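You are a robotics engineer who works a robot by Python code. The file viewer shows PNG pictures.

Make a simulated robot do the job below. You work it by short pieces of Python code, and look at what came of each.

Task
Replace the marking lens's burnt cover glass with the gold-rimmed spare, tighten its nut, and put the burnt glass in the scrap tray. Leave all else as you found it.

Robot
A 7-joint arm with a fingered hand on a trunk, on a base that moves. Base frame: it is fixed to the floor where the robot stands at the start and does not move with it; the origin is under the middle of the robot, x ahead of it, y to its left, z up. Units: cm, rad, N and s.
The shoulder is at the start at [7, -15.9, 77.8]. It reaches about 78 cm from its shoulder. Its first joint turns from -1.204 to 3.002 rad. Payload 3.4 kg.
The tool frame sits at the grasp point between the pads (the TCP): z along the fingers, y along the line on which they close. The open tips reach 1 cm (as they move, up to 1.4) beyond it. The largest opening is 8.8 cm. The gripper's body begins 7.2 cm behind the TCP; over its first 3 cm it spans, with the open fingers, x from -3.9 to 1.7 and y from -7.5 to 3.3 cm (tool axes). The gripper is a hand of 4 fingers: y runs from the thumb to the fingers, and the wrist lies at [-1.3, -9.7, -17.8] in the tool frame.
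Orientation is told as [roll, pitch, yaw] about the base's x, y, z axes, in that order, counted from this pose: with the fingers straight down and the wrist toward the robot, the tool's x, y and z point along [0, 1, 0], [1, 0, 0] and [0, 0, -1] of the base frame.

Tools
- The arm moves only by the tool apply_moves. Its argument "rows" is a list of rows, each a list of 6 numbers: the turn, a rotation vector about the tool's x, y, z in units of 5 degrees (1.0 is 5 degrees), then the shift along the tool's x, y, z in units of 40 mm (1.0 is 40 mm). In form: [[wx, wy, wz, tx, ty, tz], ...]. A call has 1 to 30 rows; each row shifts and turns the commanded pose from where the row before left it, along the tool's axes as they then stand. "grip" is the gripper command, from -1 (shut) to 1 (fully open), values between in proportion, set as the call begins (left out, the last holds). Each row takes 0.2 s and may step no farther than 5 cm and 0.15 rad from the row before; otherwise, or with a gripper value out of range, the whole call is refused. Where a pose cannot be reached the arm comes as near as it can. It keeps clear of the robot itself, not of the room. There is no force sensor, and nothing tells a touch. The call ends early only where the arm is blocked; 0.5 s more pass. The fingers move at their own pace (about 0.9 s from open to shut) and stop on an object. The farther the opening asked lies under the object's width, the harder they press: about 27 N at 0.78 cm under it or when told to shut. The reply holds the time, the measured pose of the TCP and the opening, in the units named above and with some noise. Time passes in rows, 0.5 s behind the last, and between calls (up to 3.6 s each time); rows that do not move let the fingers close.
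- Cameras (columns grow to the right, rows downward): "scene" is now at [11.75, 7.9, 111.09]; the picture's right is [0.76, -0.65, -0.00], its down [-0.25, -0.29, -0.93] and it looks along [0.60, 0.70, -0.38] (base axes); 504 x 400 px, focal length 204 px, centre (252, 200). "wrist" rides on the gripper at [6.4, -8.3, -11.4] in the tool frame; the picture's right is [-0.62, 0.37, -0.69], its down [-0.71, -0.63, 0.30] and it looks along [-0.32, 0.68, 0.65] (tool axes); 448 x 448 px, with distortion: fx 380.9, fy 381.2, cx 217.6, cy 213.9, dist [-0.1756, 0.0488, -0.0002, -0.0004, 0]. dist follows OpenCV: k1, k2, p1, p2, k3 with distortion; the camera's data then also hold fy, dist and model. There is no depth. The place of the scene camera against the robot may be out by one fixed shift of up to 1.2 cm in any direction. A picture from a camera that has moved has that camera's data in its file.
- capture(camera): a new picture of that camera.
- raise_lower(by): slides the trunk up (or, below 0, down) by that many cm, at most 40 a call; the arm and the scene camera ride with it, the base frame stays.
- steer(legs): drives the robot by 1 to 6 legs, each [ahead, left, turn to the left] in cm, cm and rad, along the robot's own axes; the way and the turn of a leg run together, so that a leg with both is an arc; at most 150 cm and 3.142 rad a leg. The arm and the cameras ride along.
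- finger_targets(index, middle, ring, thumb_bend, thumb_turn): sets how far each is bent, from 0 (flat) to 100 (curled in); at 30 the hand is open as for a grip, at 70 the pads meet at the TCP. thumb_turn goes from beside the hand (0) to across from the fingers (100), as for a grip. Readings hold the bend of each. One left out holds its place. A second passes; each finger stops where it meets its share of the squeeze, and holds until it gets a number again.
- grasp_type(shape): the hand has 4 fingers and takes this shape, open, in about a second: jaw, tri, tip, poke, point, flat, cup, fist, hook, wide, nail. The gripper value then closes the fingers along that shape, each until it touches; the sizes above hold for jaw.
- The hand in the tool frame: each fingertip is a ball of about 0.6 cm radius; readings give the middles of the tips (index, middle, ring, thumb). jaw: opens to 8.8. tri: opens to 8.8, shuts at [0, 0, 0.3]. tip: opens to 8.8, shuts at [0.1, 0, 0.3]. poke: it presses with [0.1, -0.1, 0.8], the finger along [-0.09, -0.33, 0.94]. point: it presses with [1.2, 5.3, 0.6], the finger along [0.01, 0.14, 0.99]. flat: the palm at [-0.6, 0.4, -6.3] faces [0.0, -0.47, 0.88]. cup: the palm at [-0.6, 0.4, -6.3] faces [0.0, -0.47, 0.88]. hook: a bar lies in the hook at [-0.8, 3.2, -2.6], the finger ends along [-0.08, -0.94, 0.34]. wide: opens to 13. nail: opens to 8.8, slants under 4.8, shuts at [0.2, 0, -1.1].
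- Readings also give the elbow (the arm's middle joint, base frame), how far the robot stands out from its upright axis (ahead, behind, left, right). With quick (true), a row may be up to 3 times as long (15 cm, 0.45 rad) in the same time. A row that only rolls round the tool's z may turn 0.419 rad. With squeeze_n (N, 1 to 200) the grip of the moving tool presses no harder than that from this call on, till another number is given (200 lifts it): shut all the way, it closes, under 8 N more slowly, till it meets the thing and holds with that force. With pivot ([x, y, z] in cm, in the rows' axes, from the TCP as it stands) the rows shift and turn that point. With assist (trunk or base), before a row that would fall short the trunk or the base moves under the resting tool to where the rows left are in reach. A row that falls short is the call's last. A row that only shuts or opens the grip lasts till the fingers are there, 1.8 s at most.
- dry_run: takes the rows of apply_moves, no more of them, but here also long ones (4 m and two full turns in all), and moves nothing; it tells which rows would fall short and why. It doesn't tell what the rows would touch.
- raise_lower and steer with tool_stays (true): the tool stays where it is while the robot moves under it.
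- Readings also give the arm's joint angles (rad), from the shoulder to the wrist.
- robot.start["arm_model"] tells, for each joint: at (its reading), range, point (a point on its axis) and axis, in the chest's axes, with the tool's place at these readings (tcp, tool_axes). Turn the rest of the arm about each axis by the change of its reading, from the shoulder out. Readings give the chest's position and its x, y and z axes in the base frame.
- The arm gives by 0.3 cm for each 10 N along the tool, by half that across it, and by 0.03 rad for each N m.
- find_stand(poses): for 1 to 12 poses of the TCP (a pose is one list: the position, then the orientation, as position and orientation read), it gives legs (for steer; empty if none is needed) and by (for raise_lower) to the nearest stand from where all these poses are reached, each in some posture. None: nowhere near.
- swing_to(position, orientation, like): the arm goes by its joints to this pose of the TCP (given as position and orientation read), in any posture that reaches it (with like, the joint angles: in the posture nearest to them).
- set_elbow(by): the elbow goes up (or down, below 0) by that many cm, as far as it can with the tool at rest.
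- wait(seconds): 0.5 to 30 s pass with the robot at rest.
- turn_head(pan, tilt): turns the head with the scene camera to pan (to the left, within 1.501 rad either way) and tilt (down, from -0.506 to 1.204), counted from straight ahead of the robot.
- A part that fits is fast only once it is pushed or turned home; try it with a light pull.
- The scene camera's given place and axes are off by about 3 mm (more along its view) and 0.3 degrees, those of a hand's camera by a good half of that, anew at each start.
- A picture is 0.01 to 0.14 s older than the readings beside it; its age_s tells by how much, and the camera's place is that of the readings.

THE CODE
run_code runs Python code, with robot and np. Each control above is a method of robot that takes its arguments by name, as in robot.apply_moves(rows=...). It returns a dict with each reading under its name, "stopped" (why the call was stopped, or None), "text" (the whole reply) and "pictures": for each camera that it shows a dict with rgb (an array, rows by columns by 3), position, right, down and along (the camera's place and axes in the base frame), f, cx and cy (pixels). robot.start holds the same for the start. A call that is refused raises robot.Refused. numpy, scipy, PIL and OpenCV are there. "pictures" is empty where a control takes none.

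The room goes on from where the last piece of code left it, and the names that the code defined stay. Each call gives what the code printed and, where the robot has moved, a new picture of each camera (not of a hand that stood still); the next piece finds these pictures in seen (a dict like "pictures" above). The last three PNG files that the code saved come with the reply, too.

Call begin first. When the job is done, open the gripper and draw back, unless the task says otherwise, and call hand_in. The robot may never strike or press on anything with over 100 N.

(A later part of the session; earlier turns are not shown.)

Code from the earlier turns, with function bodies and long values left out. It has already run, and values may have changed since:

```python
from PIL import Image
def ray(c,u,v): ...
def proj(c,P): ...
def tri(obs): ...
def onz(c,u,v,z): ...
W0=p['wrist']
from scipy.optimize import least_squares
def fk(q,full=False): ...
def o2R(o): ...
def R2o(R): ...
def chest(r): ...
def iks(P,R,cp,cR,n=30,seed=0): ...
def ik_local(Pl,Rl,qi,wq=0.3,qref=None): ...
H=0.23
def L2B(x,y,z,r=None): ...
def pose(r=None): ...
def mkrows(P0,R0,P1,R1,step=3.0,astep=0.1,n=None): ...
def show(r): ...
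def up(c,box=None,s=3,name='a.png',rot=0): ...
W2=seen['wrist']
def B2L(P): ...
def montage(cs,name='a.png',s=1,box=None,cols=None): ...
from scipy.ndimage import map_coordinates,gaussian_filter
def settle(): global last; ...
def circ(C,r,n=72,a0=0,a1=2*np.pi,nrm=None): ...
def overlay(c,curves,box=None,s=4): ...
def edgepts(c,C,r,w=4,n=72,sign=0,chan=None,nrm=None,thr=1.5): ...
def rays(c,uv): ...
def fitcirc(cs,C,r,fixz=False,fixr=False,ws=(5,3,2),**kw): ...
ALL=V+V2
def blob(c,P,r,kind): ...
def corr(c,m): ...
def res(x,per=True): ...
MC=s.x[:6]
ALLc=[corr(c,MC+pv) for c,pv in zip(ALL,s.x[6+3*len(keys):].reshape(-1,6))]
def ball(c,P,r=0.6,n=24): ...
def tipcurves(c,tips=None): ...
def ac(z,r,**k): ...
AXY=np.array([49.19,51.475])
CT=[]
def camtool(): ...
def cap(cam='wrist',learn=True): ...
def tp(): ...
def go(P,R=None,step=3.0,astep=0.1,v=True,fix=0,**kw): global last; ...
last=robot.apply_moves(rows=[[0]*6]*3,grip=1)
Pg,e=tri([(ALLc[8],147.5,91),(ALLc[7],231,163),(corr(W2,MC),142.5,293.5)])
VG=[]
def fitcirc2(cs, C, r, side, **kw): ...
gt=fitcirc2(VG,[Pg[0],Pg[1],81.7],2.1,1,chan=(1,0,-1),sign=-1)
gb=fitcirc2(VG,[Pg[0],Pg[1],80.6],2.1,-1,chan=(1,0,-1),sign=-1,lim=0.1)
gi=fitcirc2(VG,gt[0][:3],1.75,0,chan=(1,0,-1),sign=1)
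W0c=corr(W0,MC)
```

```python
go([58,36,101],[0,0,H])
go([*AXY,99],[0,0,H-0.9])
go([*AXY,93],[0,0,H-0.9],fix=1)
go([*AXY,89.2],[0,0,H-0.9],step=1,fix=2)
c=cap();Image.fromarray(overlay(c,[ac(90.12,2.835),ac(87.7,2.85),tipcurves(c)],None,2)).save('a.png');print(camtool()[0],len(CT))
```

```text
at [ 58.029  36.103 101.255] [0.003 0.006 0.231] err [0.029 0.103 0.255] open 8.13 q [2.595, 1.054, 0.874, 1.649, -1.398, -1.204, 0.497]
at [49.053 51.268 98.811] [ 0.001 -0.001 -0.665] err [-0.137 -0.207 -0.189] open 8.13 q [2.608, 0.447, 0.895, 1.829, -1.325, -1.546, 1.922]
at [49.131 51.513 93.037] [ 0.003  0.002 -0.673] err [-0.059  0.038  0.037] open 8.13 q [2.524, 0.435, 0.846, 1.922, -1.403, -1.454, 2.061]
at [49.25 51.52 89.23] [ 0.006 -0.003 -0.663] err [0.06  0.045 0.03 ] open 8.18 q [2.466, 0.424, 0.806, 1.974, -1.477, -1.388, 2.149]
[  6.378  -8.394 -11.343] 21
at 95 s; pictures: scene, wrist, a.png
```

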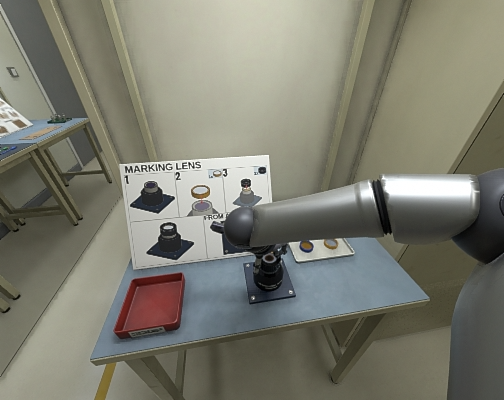

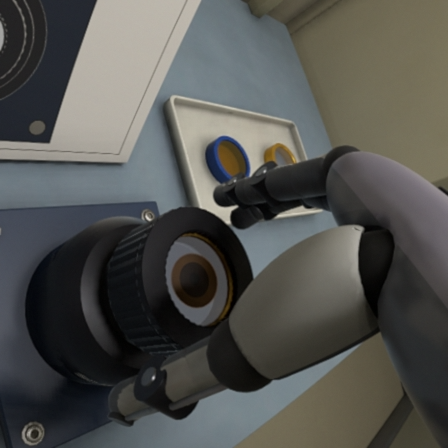

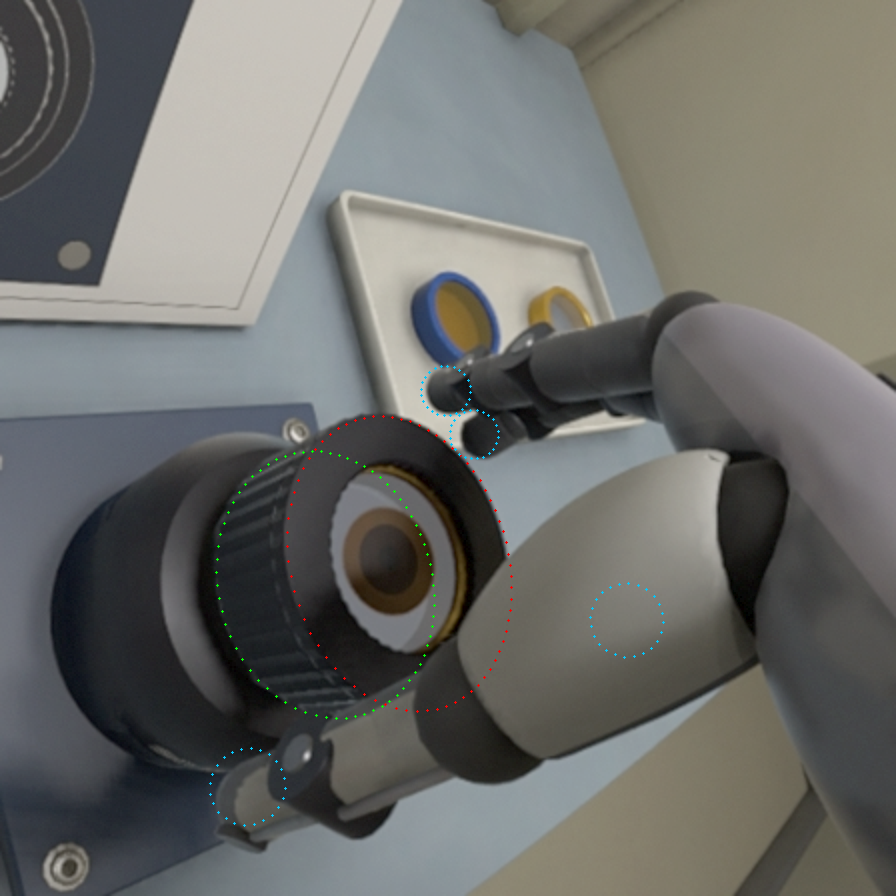

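```python
def grip(g,n=5,**kw):
    global last
    last=robot.apply_moves(rows=[[0]*6]*n,grip=g,**kw);settle()
    P1,R1=tp();print('grip',last['opening'],last['bend'],last['fingertips'],'at',P1,R2o(R1))
c0=cap()
grip(-1,n=8)
c1=cap()
def unwrap(c,zt,r=2.85,h=2.4,C=None,n=720):
    C=AXY if C is None else C
    th=np.linspace(0,2*np.pi,n,endpoint=False);zs=np.linspace(zt,zt-h,60)
    T,Z=np.meshgrid(th,zs);X=np.stack([C[0]+r*np.cos(T),C[1]+r*np.sin(T),Z],-1).reshape(-1,3)
    uv=proj(c,X);g=c['rgb'].astype(float).mean(2)
    im=map_coordinates(g,[uv[:,1],uv[:,0]],order=1).reshape(T.shape)
    d=c['position'][:2]-C;a=np.arctan2(d[1],d[0]);vis=np.cos(th-a)>0.45
    return im*vis
Image.fromarray(overlay(c1,[ac(90.12,2.835),ac(87.7,2.85),tipcurves(c1)],(60,160,320,420),4)).save('a.png')
Image.fromarray(np.clip(np.vstack([unwrap(c,90.12) for c in (c0,c1)])*3,0,255).astype(np.uint8)).resize((1440,240)).save('b.png')
```

```text
grip 4.29 [46.0, 47.0, 100.0, 55.0, 100.0] [[0.72, 3.2, 0.25], [-0.78, 3.05, 0.25], [-2.07, -0.43, -5.56], [0.05, -3.01, 0.32]] at [49.183 51.523 89.236] [ 0.006 -0.001 -0.663]
at 100 s; pictures: scene, wrist, a.png, b.png
```

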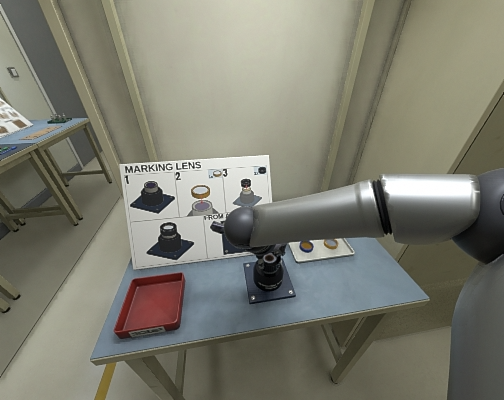

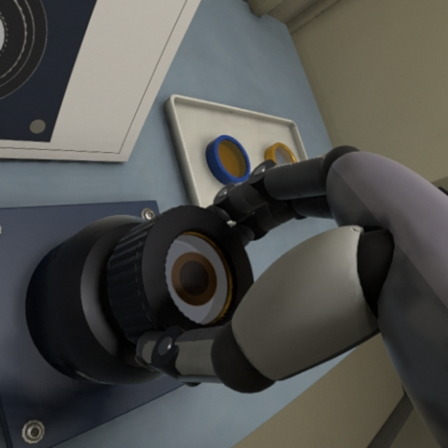

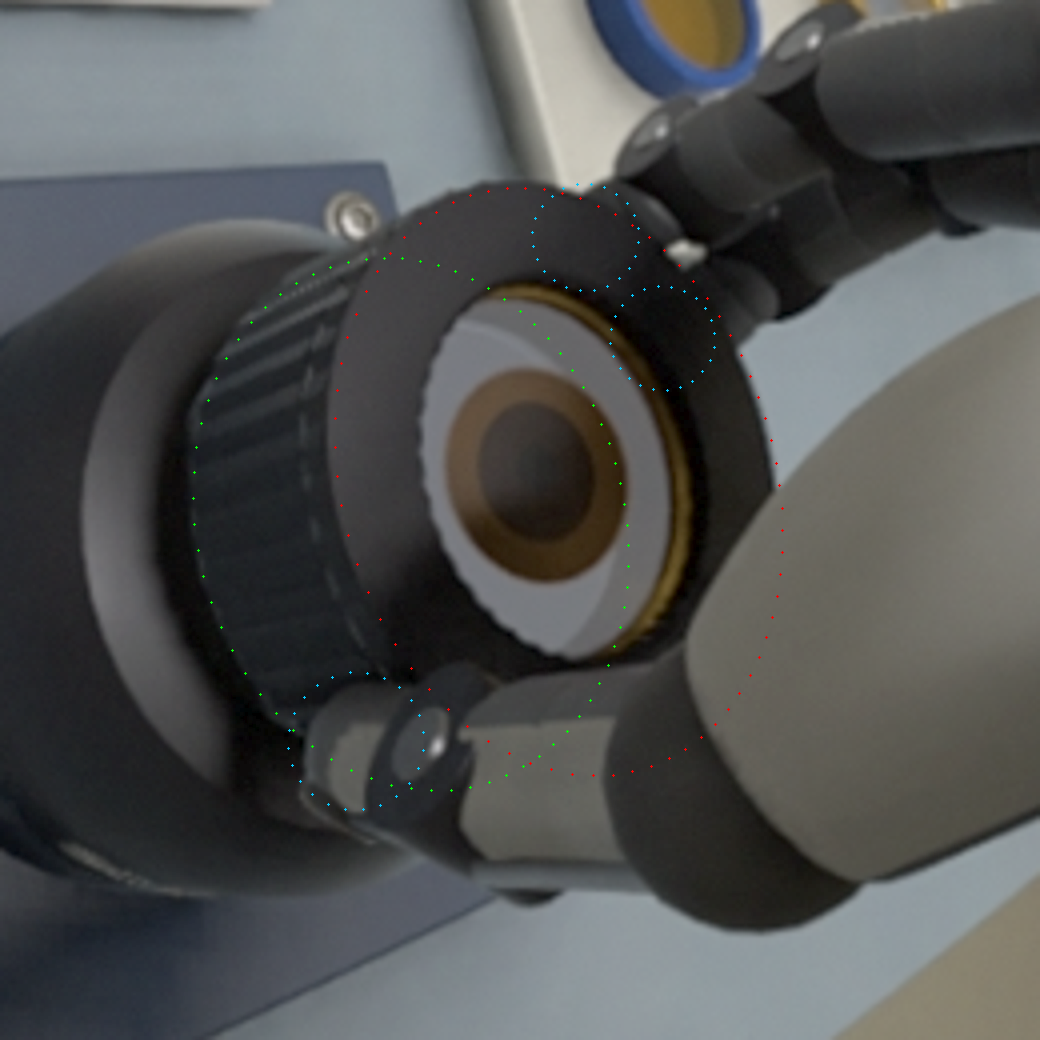

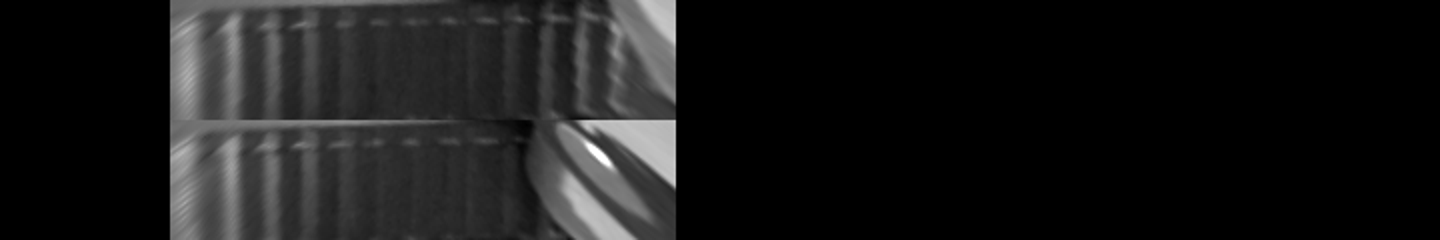

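```python
def turn(a,dz=0,n=None,astep=0.08):
    # a: anticlockwise seen from above (rad); dz up (cm)
    global last
    n=n or max(1,int(np.ceil(abs(a)/astep)))
    rows=[[0,0,float(-np.degrees(a/n)/5),0,0,float(-dz/n/4)]]*n
    for i in range(0,n,30):
        last=robot.apply_moves(rows=rows[i:i+30])
        if last['stopped']:print('STOPPED',last['stopped']);break
    settle()
def ribphase(c,zt=90.12,C=None):
    U=unwrap(c,zt,C=C)[18:52].mean(0);th=np.linspace(0,2*np.pi,720,endpoint=False)
    C=AXY if C is None else C
    d=c['position'][:2]-C;a=np.arctan2(d[1],d[0]);rel=(th-a+np.pi)%(2*np.pi)-np.pi
    w=np.where((rel>-0.95)&(rel<-0.1),np.sin(np.pi*(rel+.95)/.85)**2,0)
    U=np.log(U+5);U=U-gaussian_filter(U,8,mode='wrap')
    z=(U*w*np.exp(1j*40*th)).sum()/w.sum()
    return np.angle(z)/40,abs(z)
T=[c1]
print(ribphase(c1))
for i in range(7):
    turn(0.055);c=cap();T.append(c);P,R=c['tcp'];print(P,R2o(R),np.round(ribphase(c),3),last['opening'],last['fingertips'][0],last['fingertips'][3])
Image.fromarray(np.clip(np.vstack([unwrap(c,90.12)[:,60:440] for c in T])*3,0,255).astype(np.uint8)).resize((1140,960)).save('b.png')
```

```text
(np.float64(-0.06916021481310136), np.float64(0.10975028966597175))
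[49.076 51.456 89.211] [ 0.008  0.004 -0.622] [-0.017  0.116] 4.31 [0.72, 3.2, 0.25] [0.17, -2.98, 0.36]
[49.067 51.411 89.216] [ 0.001 -0.    -0.57 ] [-0.027  0.117] 4.29 [0.59, 3.14, 0.28] [0.26, -3.05, 0.25]
[49.093 51.438 89.126] [ 0.008 -0.003 -0.515] [-0.048  0.121] 4.24 [0.76, 3.15, 0.34] [-0.02, -3.0, 0.13]
[49.166 51.457 89.138] [ 0.008 -0.001 -0.461] [0.019 0.116] 4.21 [0.86, 3.29, 0.28] [-0.08, -2.98, 0.22]
[49.117 51.513 89.186] [ 0.008 -0.001 -0.397] [-0.041  0.116] 4.2 [0.76, 3.05, 0.22] [-0.14, -2.98, 0.14]
[49.099 51.469 89.257] [ 0.005 -0.001 -0.345] [-0.002  0.116] 4.19 [0.76, 3.05, 0.22] [-0.07, -3.01, 0.2]
[49.119 51.304 89.13 ] [ 0.005 -0.    -0.289] [-0.067  0.105] 4.19 [0.75, 3.23, 0.32] [-0.07, -3.01, 0.2]
at 109 s; pictures: scene, wrist, b.png
```

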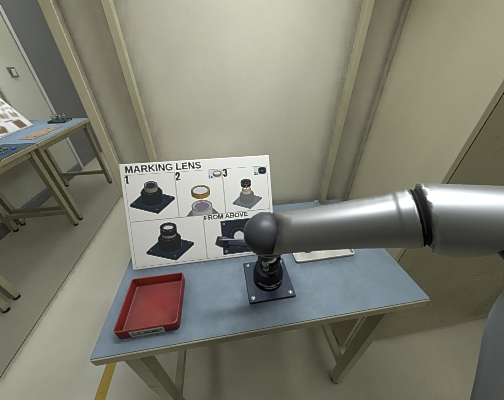

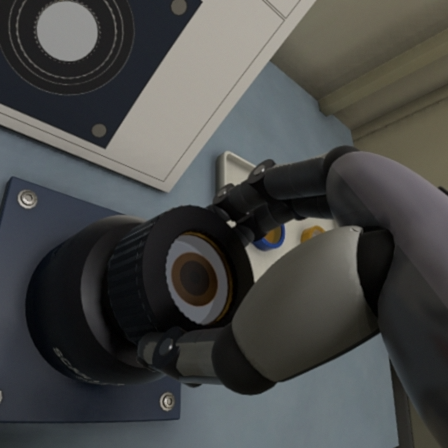

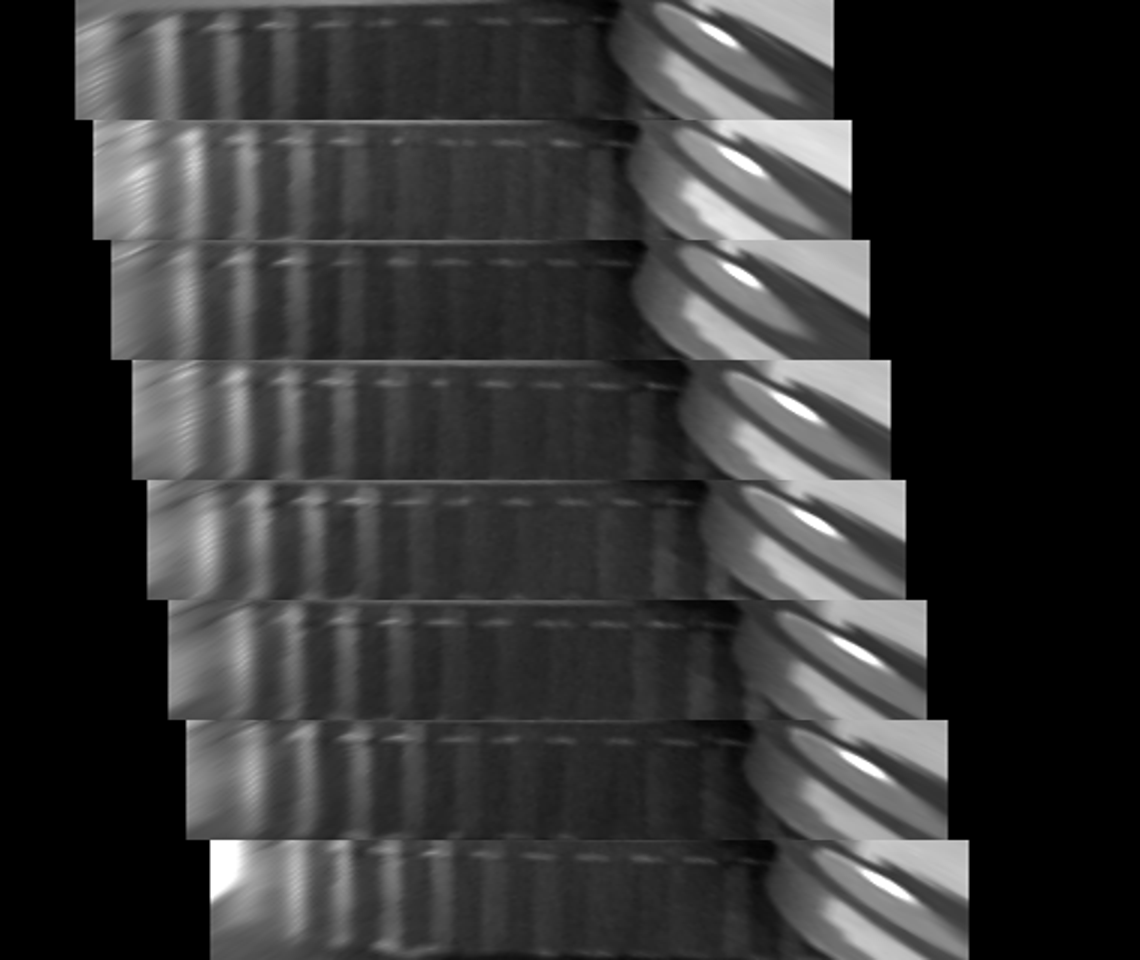

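```python
def same(c,ref):
    d=dict(ref);d['rgb']=c['rgb'];return d
for c in T:print(np.round(ribphase(same(c,c1)),3))
Image.fromarray(np.clip(np.vstack([unwrap(same(c,c1),90.12)[:,60:360] for c in T])*3,0,255).astype(np.uint8)).resize((900,960)).save('b.png')
```

```text
[-0.069  0.11 ]
[0.039 0.099]
[-0.037  0.085]
[0.061 0.108]
[-0.047  0.112]
[-0.013  0.11 ]
[-0.047  0.109]
[-0.066  0.102]
at 109 s; pictures: b.png
```

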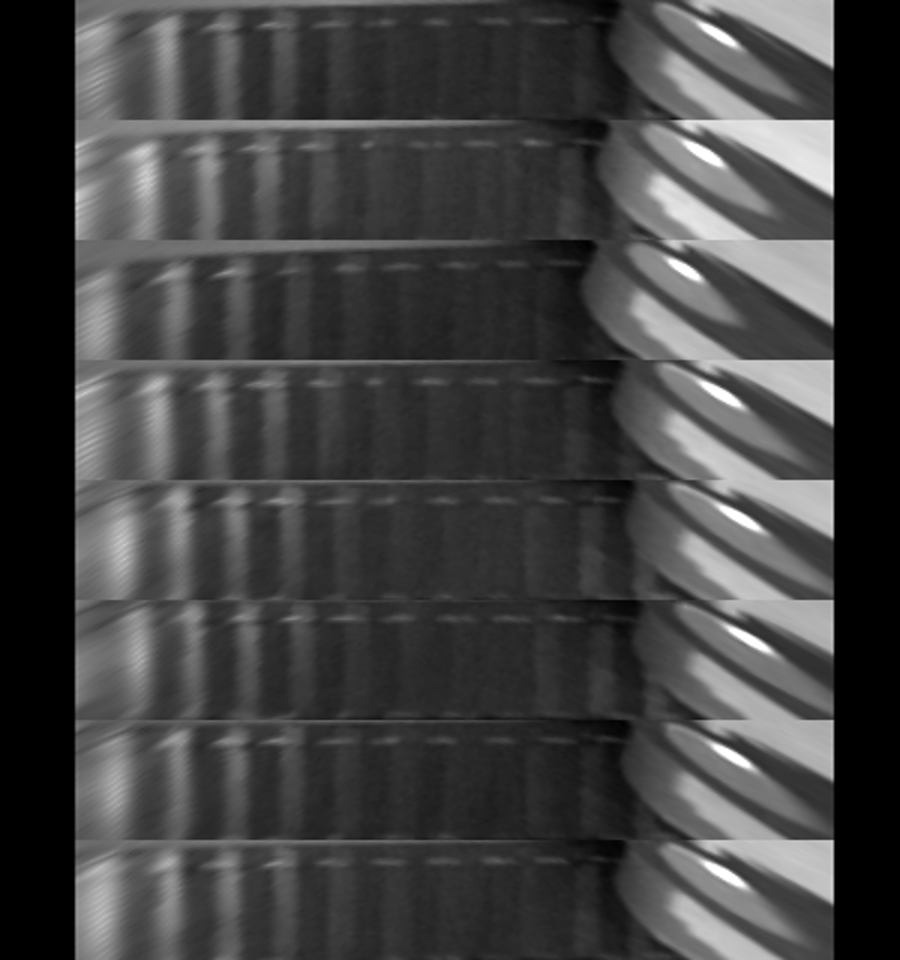

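```python
def nutz(c,z0=90.12):
    x=fitcirc2([c],[*AXY,z0],2.835,0,fixr=True,ws=(4,2.5,1.5),sign=0)
    return x
for i in range(4):
    turn(0.43,dz=0.02,astep=0.06);c=cap();T.append(c);P,R=c['tcp'];print(P,R2o(R),last['opening'],last['fingertips'][0],last['fingertips'][3],nutz(c))
montage([overlay(c,[ac(90.12,2.835),ac(87.7,2.85)],(60,160,320,420),2) for c in [T[0]]+T[-5:]],cols=3)
print(last['joint angles'])
```

```text
[49.121 51.455 89.234] [ 0.005 -0.003  0.143] 4.23 [0.66, 3.23, 0.29] [0.02, -3.03, 0.19] (array([49.138, 51.504, 90.115,  2.835]), 0.008, 46)
[49.247 51.358 89.186] [ 0.006 -0.005  0.571] 4.23 [0.66, 3.23, 0.29] [-0.1, -3.01, 0.19] (array([49.28 , 51.384, 90.049,  2.835]), 0.007, 47)
[49.186 51.361 89.204] [ 0.002 -0.006  1.003] 4.19 [0.66, 3.23, 0.29] [-0.06, -3.06, 0.19] (array([49.209, 51.395, 90.075,  2.835]), 0.007, 45)
[49.123 51.357 89.176] [-0.005 -0.01   1.437] 4.2 [0.63, 3.2, 0.29] [-0.06, -3.06, 0.19] (array([49.129, 51.346, 90.087,  2.835]), 0.007, 43)
[2.192, 0.986, 1.037, 1.845, -0.915, -0.911, -0.585]
at 119 s; pictures: scene, wrist, a.png
```

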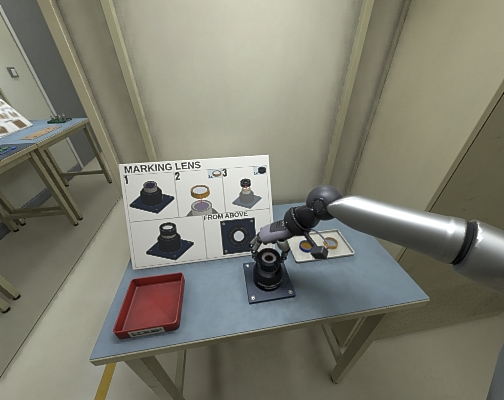

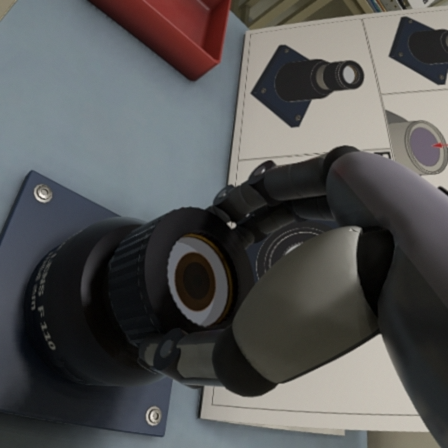

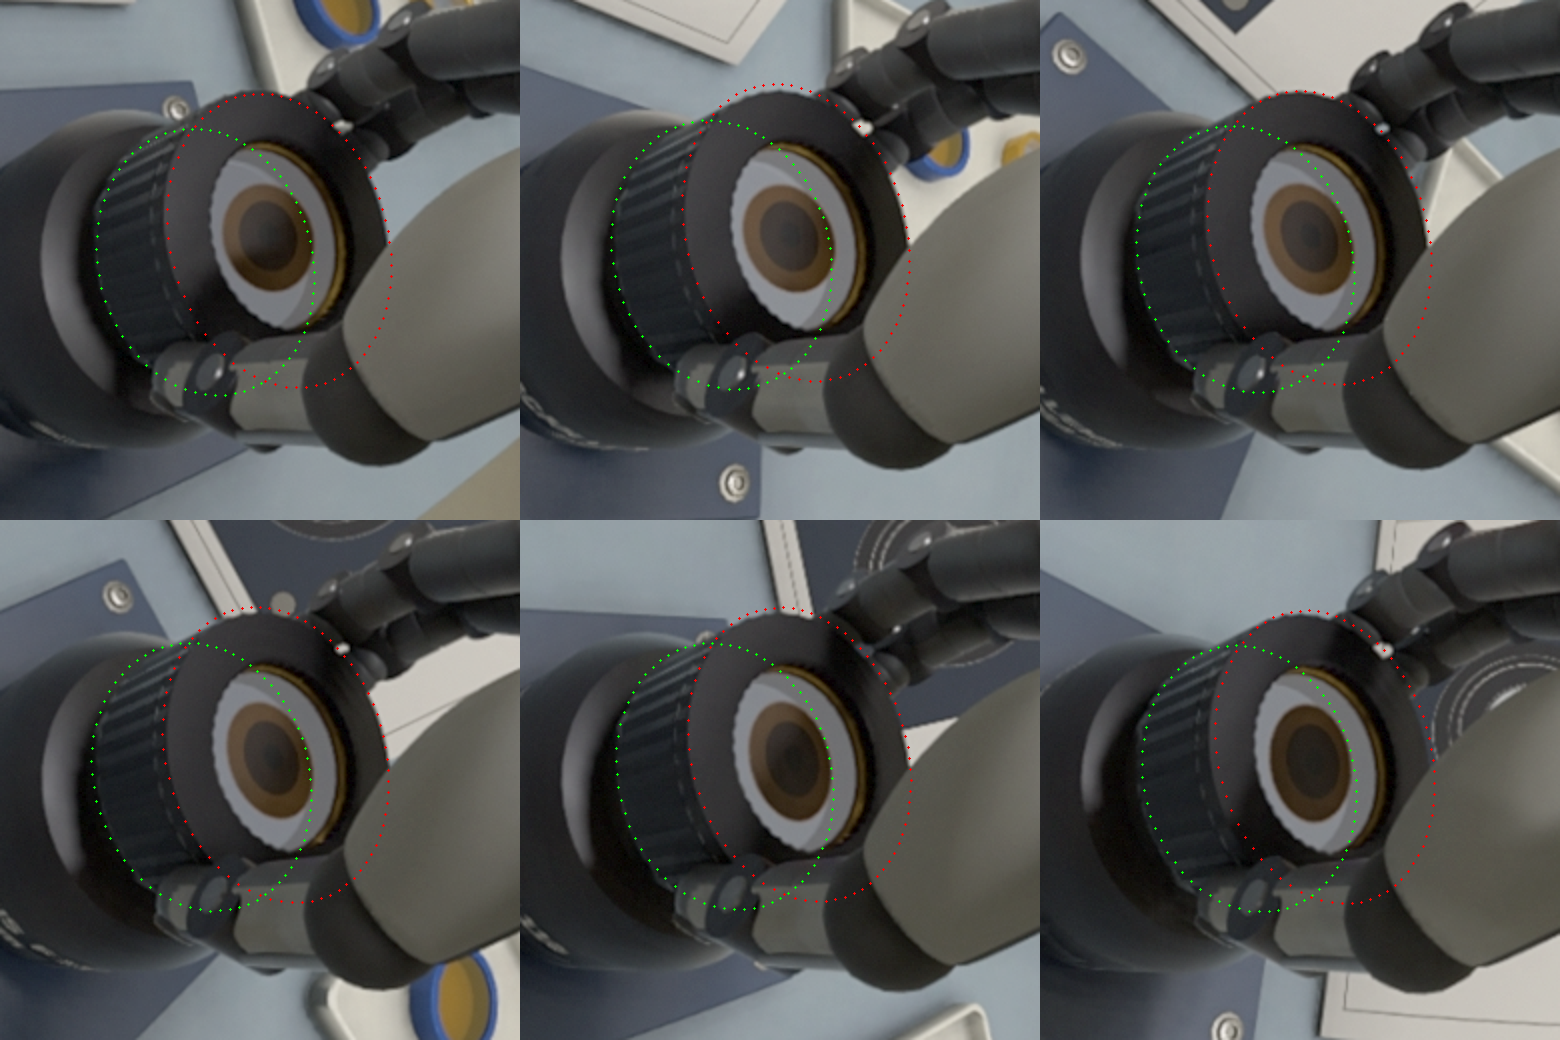

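```python
def nut_in_tool(c,z0=None):
    P,R=c['tcp'];x=fitcirc2([c],P+R@np.array([0,0,-0.9]) if z0 is None else z0,2.835,0,fixr=True,ws=(6,4,2.5,1.5),sign=0)
    return R.T@(x[0][:3]-P),x
for c in T:print(nut_in_tool(c)[0],end=' ')
grip(0.9,n=5)
turn(-2.1,dz=0,astep=0.14)
c=cap();print(c['tcp'][0],R2o(c['tcp'][1]),nut_in_tool(c))
grip(-1,n=8)
c=cap();T2=[c];print(nut_in_tool(c))
for i in range(3):
    turn(0.7,dz=0.03,astep=0.07);c=cap();T2.append(c);P,R=c['tcp'];print(P,R2o(R),last['opening'],nut_in_tool(c))
montage([overlay(c,[ac(90.12,2.835),ac(87.7,2.85)],(60,160,320,420),2) for c in T2],cols=2)
```

```text
[ 0.08   0.037 -0.901] [ 0.097  0.023 -0.894] [ 0.143  0.037 -0.886] [ 0.066  0.019 -0.906] [ 0.023  0.019 -0.888] [-0.008  0.031 -0.888] [ 0.034  0.021 -0.894] [ 0.062  0.028 -0.892] [ 0.051  0.027 -0.88 ] [ 0.009  0.046 -0.864] [ 0.     0.047 -0.87 ] [-0.012 -0.002 -0.912] grip 7.94 [33.0, 32.0, 95.0, 35.0, 97.0] [[0.73, 4.63, 0.33], [-0.68, 4.76, 0.35], [-2.07, -0.65, -4.74], [-0.01, -4.83, 0.2]] at [49.115 51.59  89.154] [-0.004 -0.01   1.438]
[49.177 51.455 89.164] [ 0.003 -0.004 -0.663] (array([ 0.106, -0.043, -0.898]), (array([49.203, 51.564, 90.062,  2.835]), 0.004, 45))
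grip 4.83 [44.0, 47.0, 100.0, 55.0, 100.0] [[0.75, 3.36, 0.5], [-0.76, 3.22, 0.32], [-2.08, -0.47, -5.48], [0.01, -2.88, 0.23]] at [48.92  51.398 89.232] [ 0.003 -0.002 -0.661]
(array([ 0.195,  0.163, -0.934]), (array([49.164, 51.451, 90.166,  2.835]), 0.01, 45))
[48.996 51.311 89.229] [-0.001 -0.002  0.034] 4.83 (array([ 0.165,  0.209, -0.925]), (array([49.197, 51.484, 90.154,  2.835]), 0.008, 44))
[49.069 51.234 89.144] [ 0.002 -0.006  0.735] 4.78 (array([ 0.149,  0.188, -0.932]), (array([49.106, 51.466, 90.077,  2.835]), 0.009, 43))
[49.318 51.285 89.193] [-0.007 -0.004  1.432] 4.78 (array([ 0.136,  0.134, -0.974]), (array([49.195, 51.434, 90.166,  2.835]), 0.004, 36))
at 138 s; pictures: scene, wrist, a.png
```

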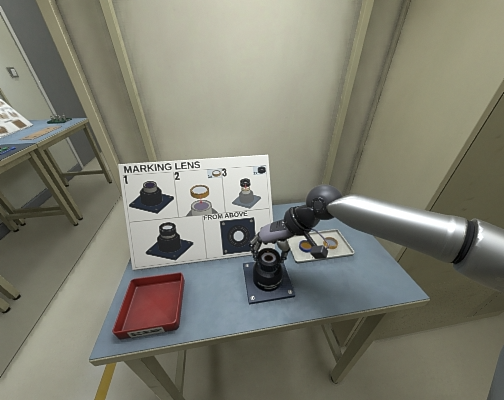

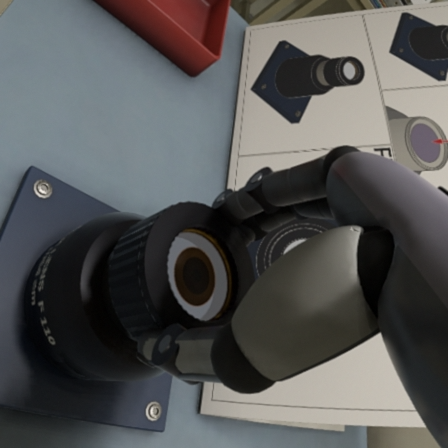

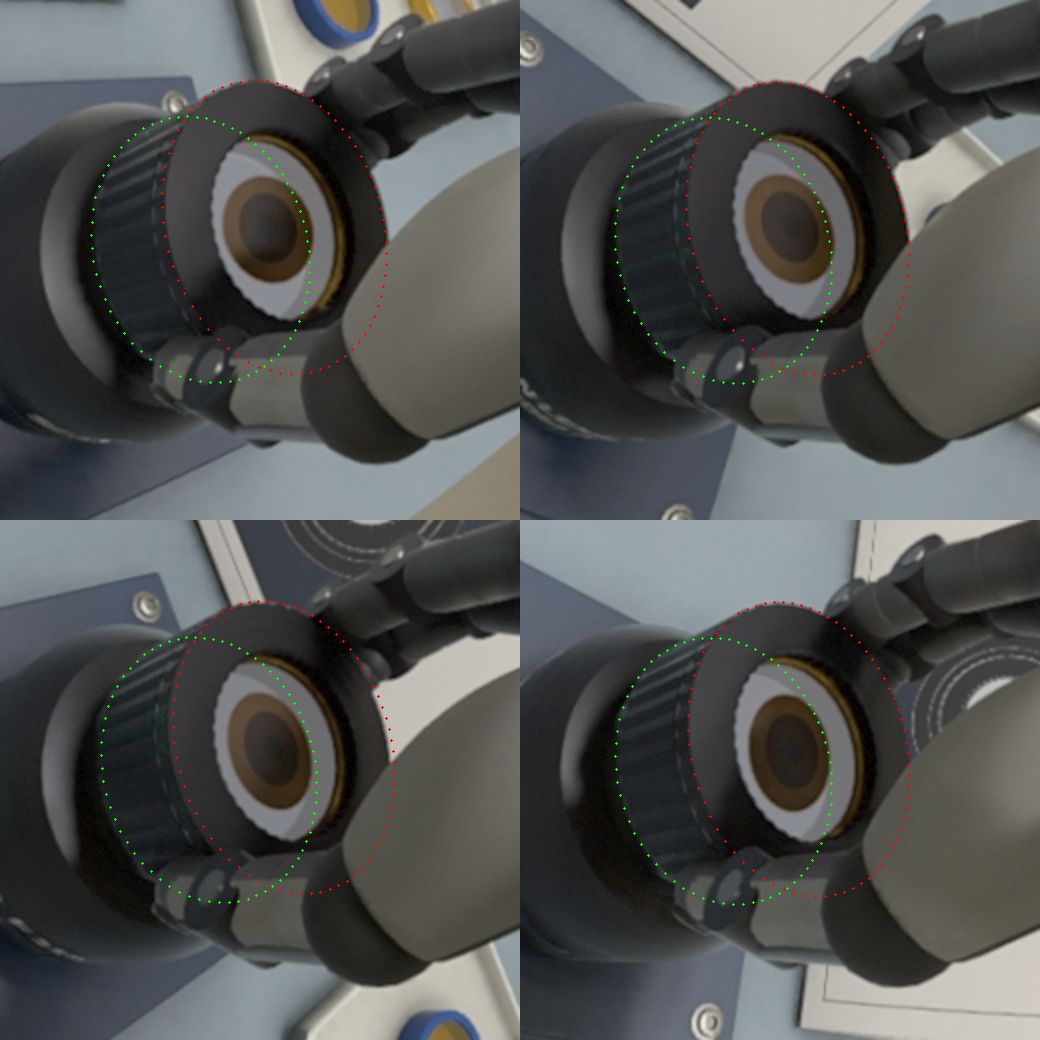

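```python
ca=cap()
turn(0,dz=0.3,n=3);cb=cap();print(cb['tcp'][0],nut_in_tool(cb),last['opening'])
montage([ca,cb],s=3,box=(0,160,280,440))
```

```text
[49.148 51.22  89.203] (array([ 0.15 ,  0.143, -0.937]), (array([49.015, 51.381, 90.139,  2.835]), 0.007, 41)) 4.78
at 139 s; pictures: scene, wrist, a.png
```

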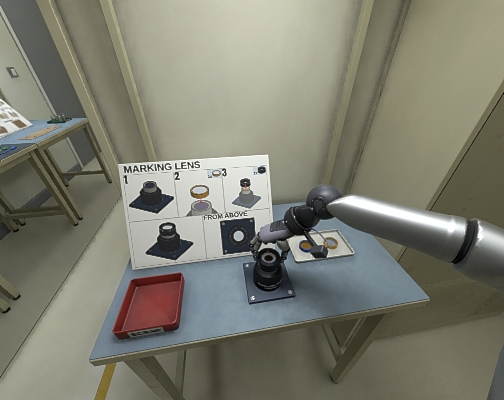

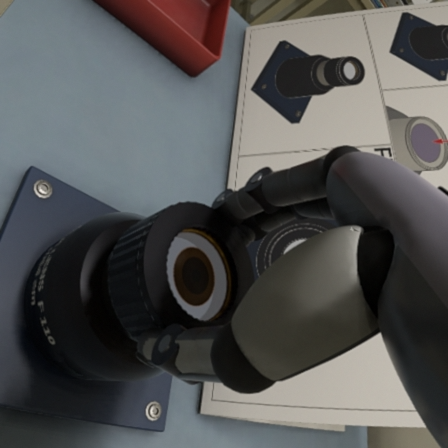

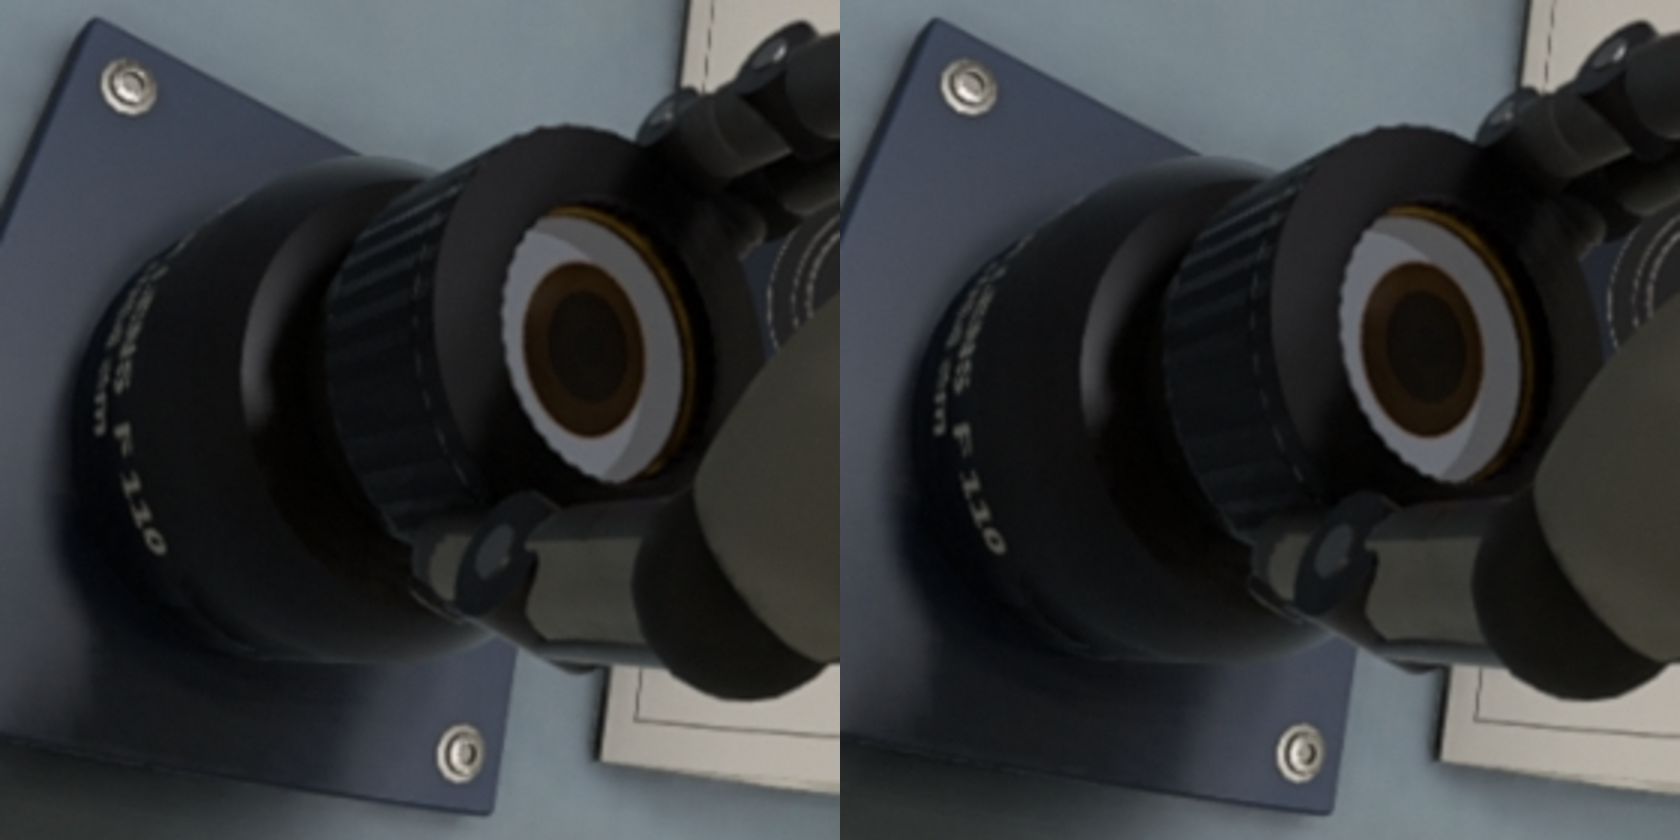

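```python
turn(0,dz=-0.3,n=2)
grip(0.9,n=5);c=cap();print(nut_in_tool(c))
turn(-2.1,dz=0,astep=0.14)
c=cap();print(c['tcp'][0],R2o(c['tcp'][1]),nut_in_tool(c))
```

```text
grip 8.42 [32.0, 32.0, 95.0, 31.0, 97.0] [[0.71, 4.6, 0.26], [-0.66, 4.81, 0.3], [-2.07, -0.59, -4.59], [-0.07, -4.91, 0.22]] at [49.085 51.502 89.192] [-0.006 -0.007  1.436]
(array([-0.066, -0.088, -1.   ]), (array([49.131, 51.4  , 90.191,  2.835]), 0.006, 44))
[49.14  51.446 89.109] [ 0.01   0.002 -0.663] (array([ 0.07 ,  0.069, -0.941]), (array([49.233, 51.45 , 90.05 ,  2.835]), 0.005, 46))
at 147 s; pictures: scene, wrist
```

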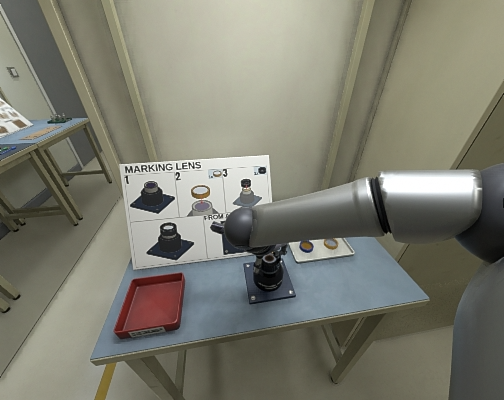

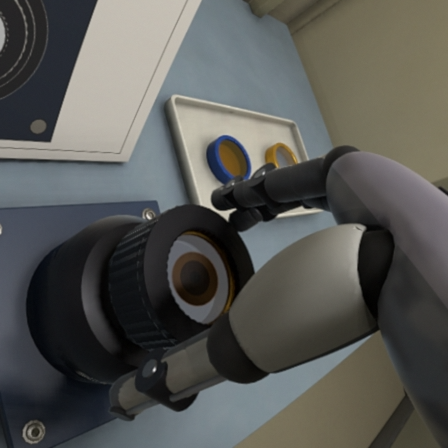

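```python
cc=cap()
montage([c0,cc],s=5,box=(100,195,260,365),name='b.png')
grip(-1,n=8)
c=cap();T3=[c];print(nut_in_tool(c))
for i in range(3):
    turn(0.7,dz=0.08,astep=0.07);c=cap();T3.append(c);P,R=c['tcp'];print(P,R2o(R),last['opening'],nut_in_tool(c))
montage([overlay(c,[ac(90.12,2.835),ac(87.7,2.85)],(60,160,320,420),2) for c in T3],cols=2)
```

```text
grip 4.28 [47.0, 47.0, 100.0, 54.0, 100.0] [[0.7, 3.21, 0.31], [-0.74, 3.08, 0.35], [-2.11, -0.47, -5.5], [-0.08, -3.0, 0.34]] at [49.138 51.409 89.119] [ 0.01   0.003 -0.662]
(array([ 0.1  ,  0.061, -0.928]), (array([49.244, 51.441, 90.048,  2.835]), 0.007, 43))
[49.128 51.39  89.172] [ 0.007 -0.003  0.038] 4.26 (array([ 0.072,  0.027, -0.926]), (array([49.15 , 51.457, 90.099,  2.835]), 0.01, 45))
[49.251 51.382 89.136] [-0.    -0.002  0.732] 4.23 (array([ 0.097, -0.024, -0.913]), (array([49.167, 51.436, 90.048,  2.835]), 0.004, 42))
[49.345 51.62  89.319] [-0.001 -0.007  1.439] 4.18 (array([ 0.059, -0.117, -0.953]), (array([49.27 , 51.506, 90.271,  2.835]), 0.009, 48))
at 160 s; pictures: scene, wrist, b.png, a.png
```

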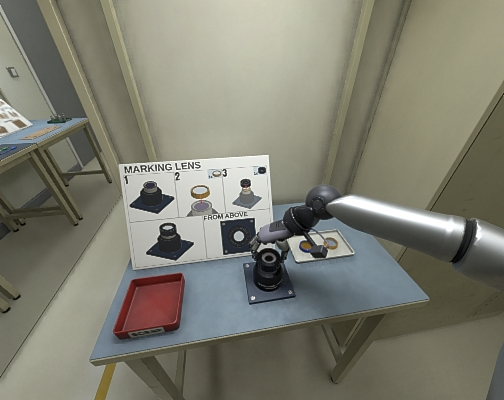

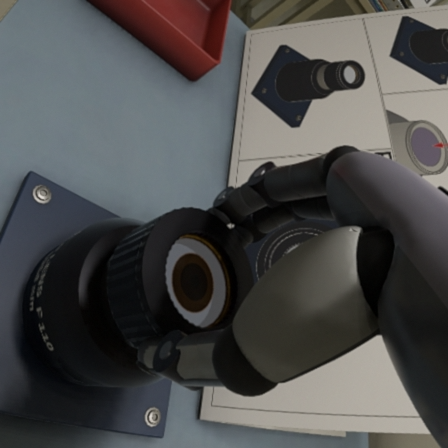

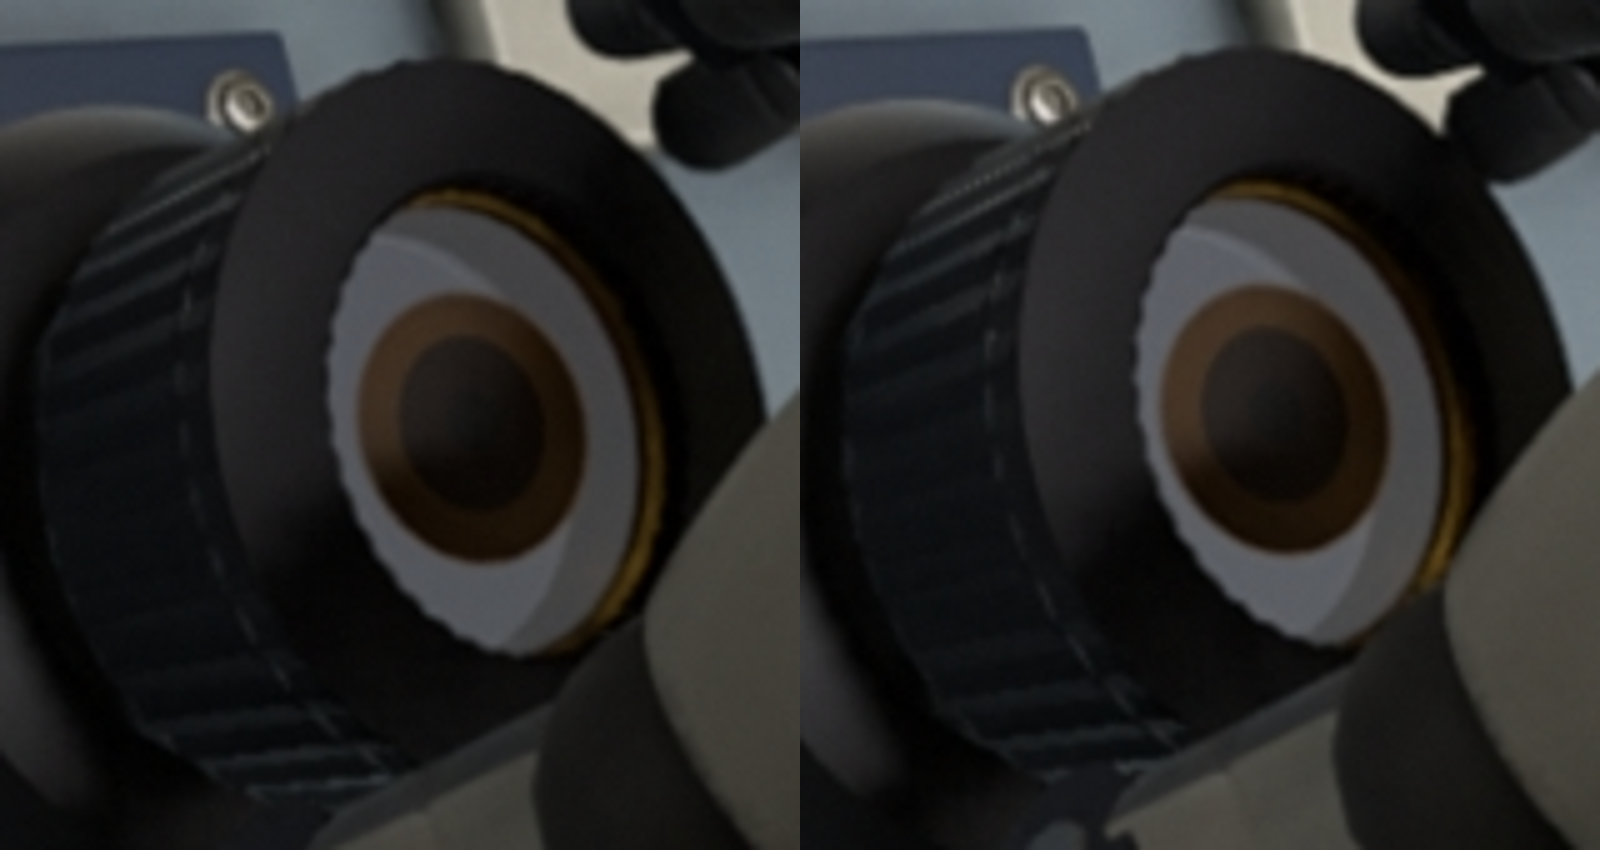

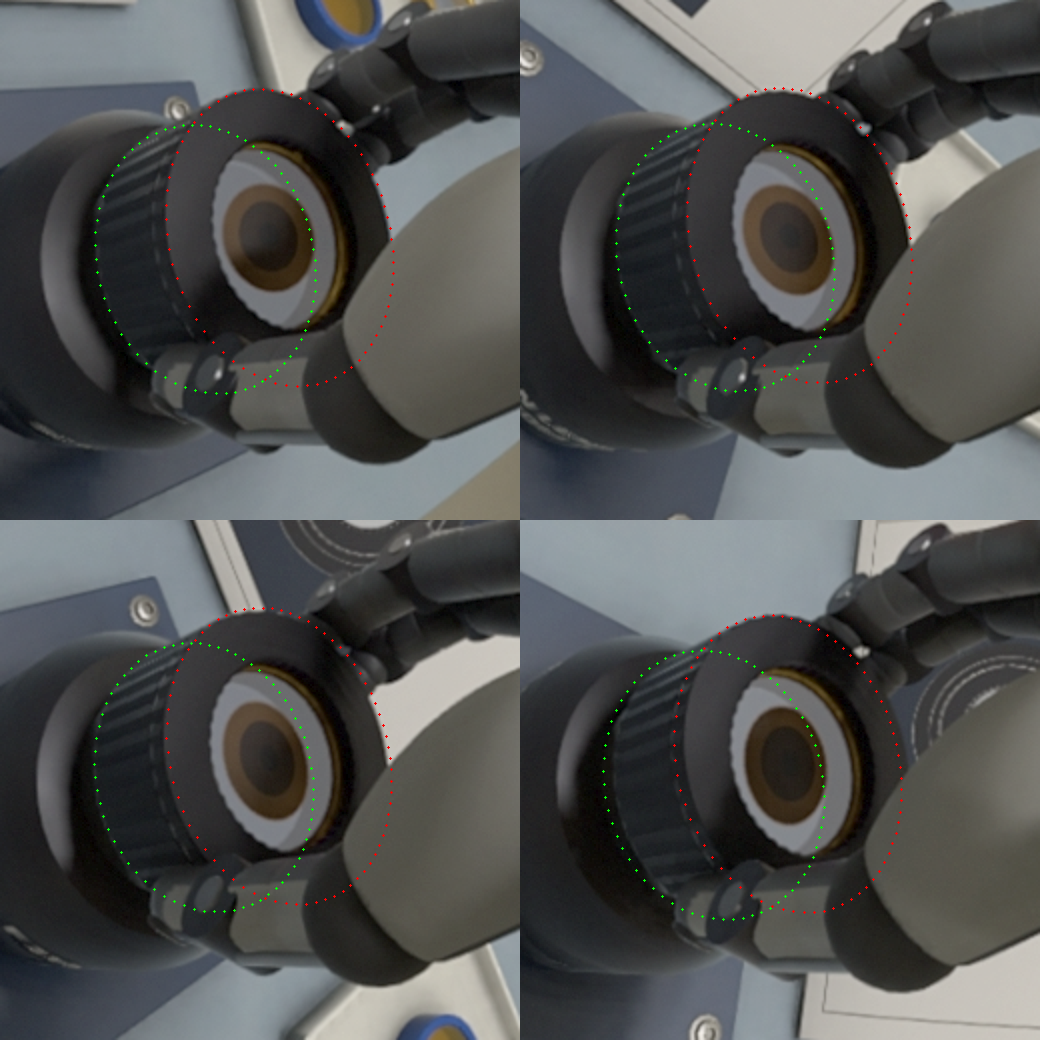

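```python
ca=cap()
turn(0,dz=0.35,n=3);cb=cap();print(cb['tcp'][0],nut_in_tool(cb),last['opening'],last['position'])
montage([ca,cb],s=3,box=(0,160,280,440))
```

```text
[49.355 51.426 89.352] (array([ 0.06 , -0.093, -0.908]), (array([49.285, 51.336, 90.26 ,  2.835]), 0.006, 44)) 4.18 [49.3, 51.41, 89.27]
at 161 s; pictures: scene, wrist, a.png
```

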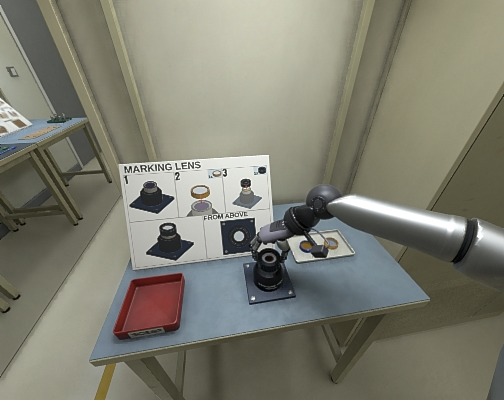

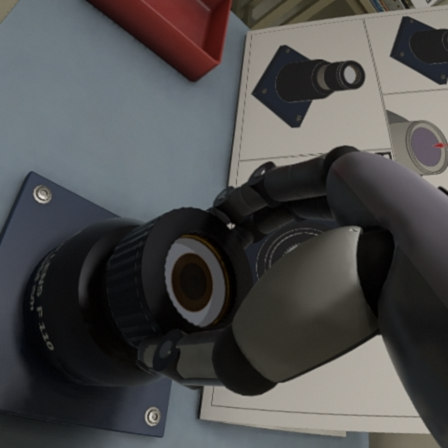

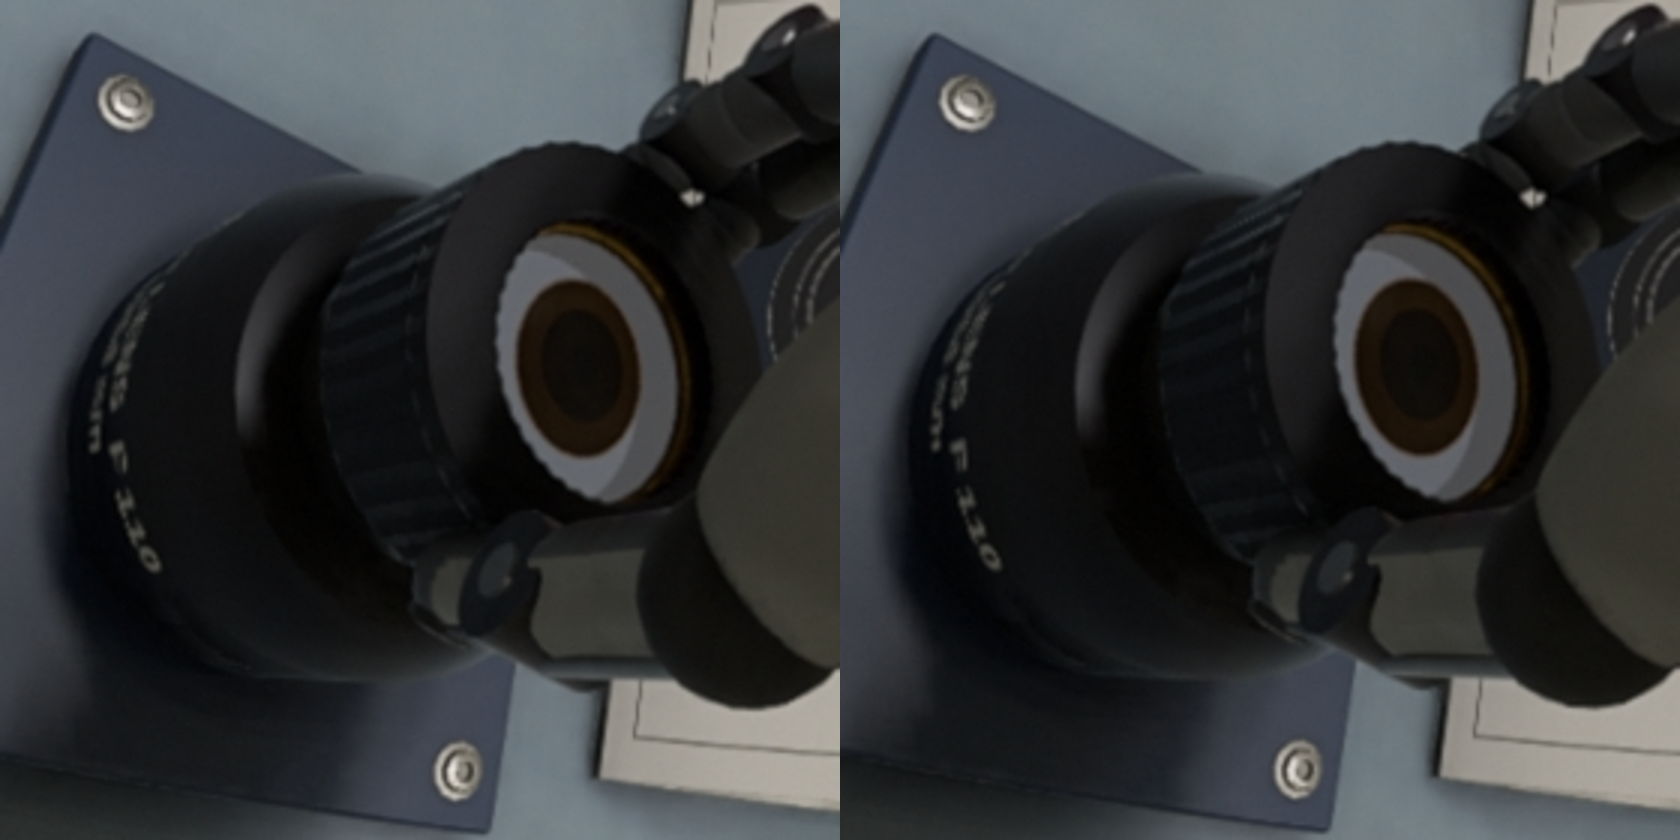

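```python
turn(0,dz=-0.35,n=2)
grip(0.9,n=5);c=cap();print(nut_in_tool(c))
turn(-2.1,dz=0,astep=0.14)
c=cap();print(c['tcp'][0],R2o(c['tcp'][1]),nut_in_tool(c))
montage([c0,cc,c],s=3,box=(100,195,260,365),name='b.png')
```

```text
grip 7.87 [33.0, 32.0, 95.0, 36.0, 98.0] [[0.68, 4.64, 0.3], [-0.73, 4.74, 0.35], [-2.13, -0.6, -4.7], [0.0, -4.82, 0.09]] at [49.147 51.501 89.471] [ 0.001 -0.007  1.439]
(array([-0.08 , -0.07 , -0.771]), (array([49.217, 51.415, 90.241,  2.835]), 0.006, 46))
[48.909 51.491 89.419] [ 0.005  0.003 -0.665] (array([ 0.074,  0.069, -0.741]), (array([49.008, 51.503, 90.16 ,  2.835]), 0.007, 48))
at 169 s; pictures: scene, wrist, b.png
```

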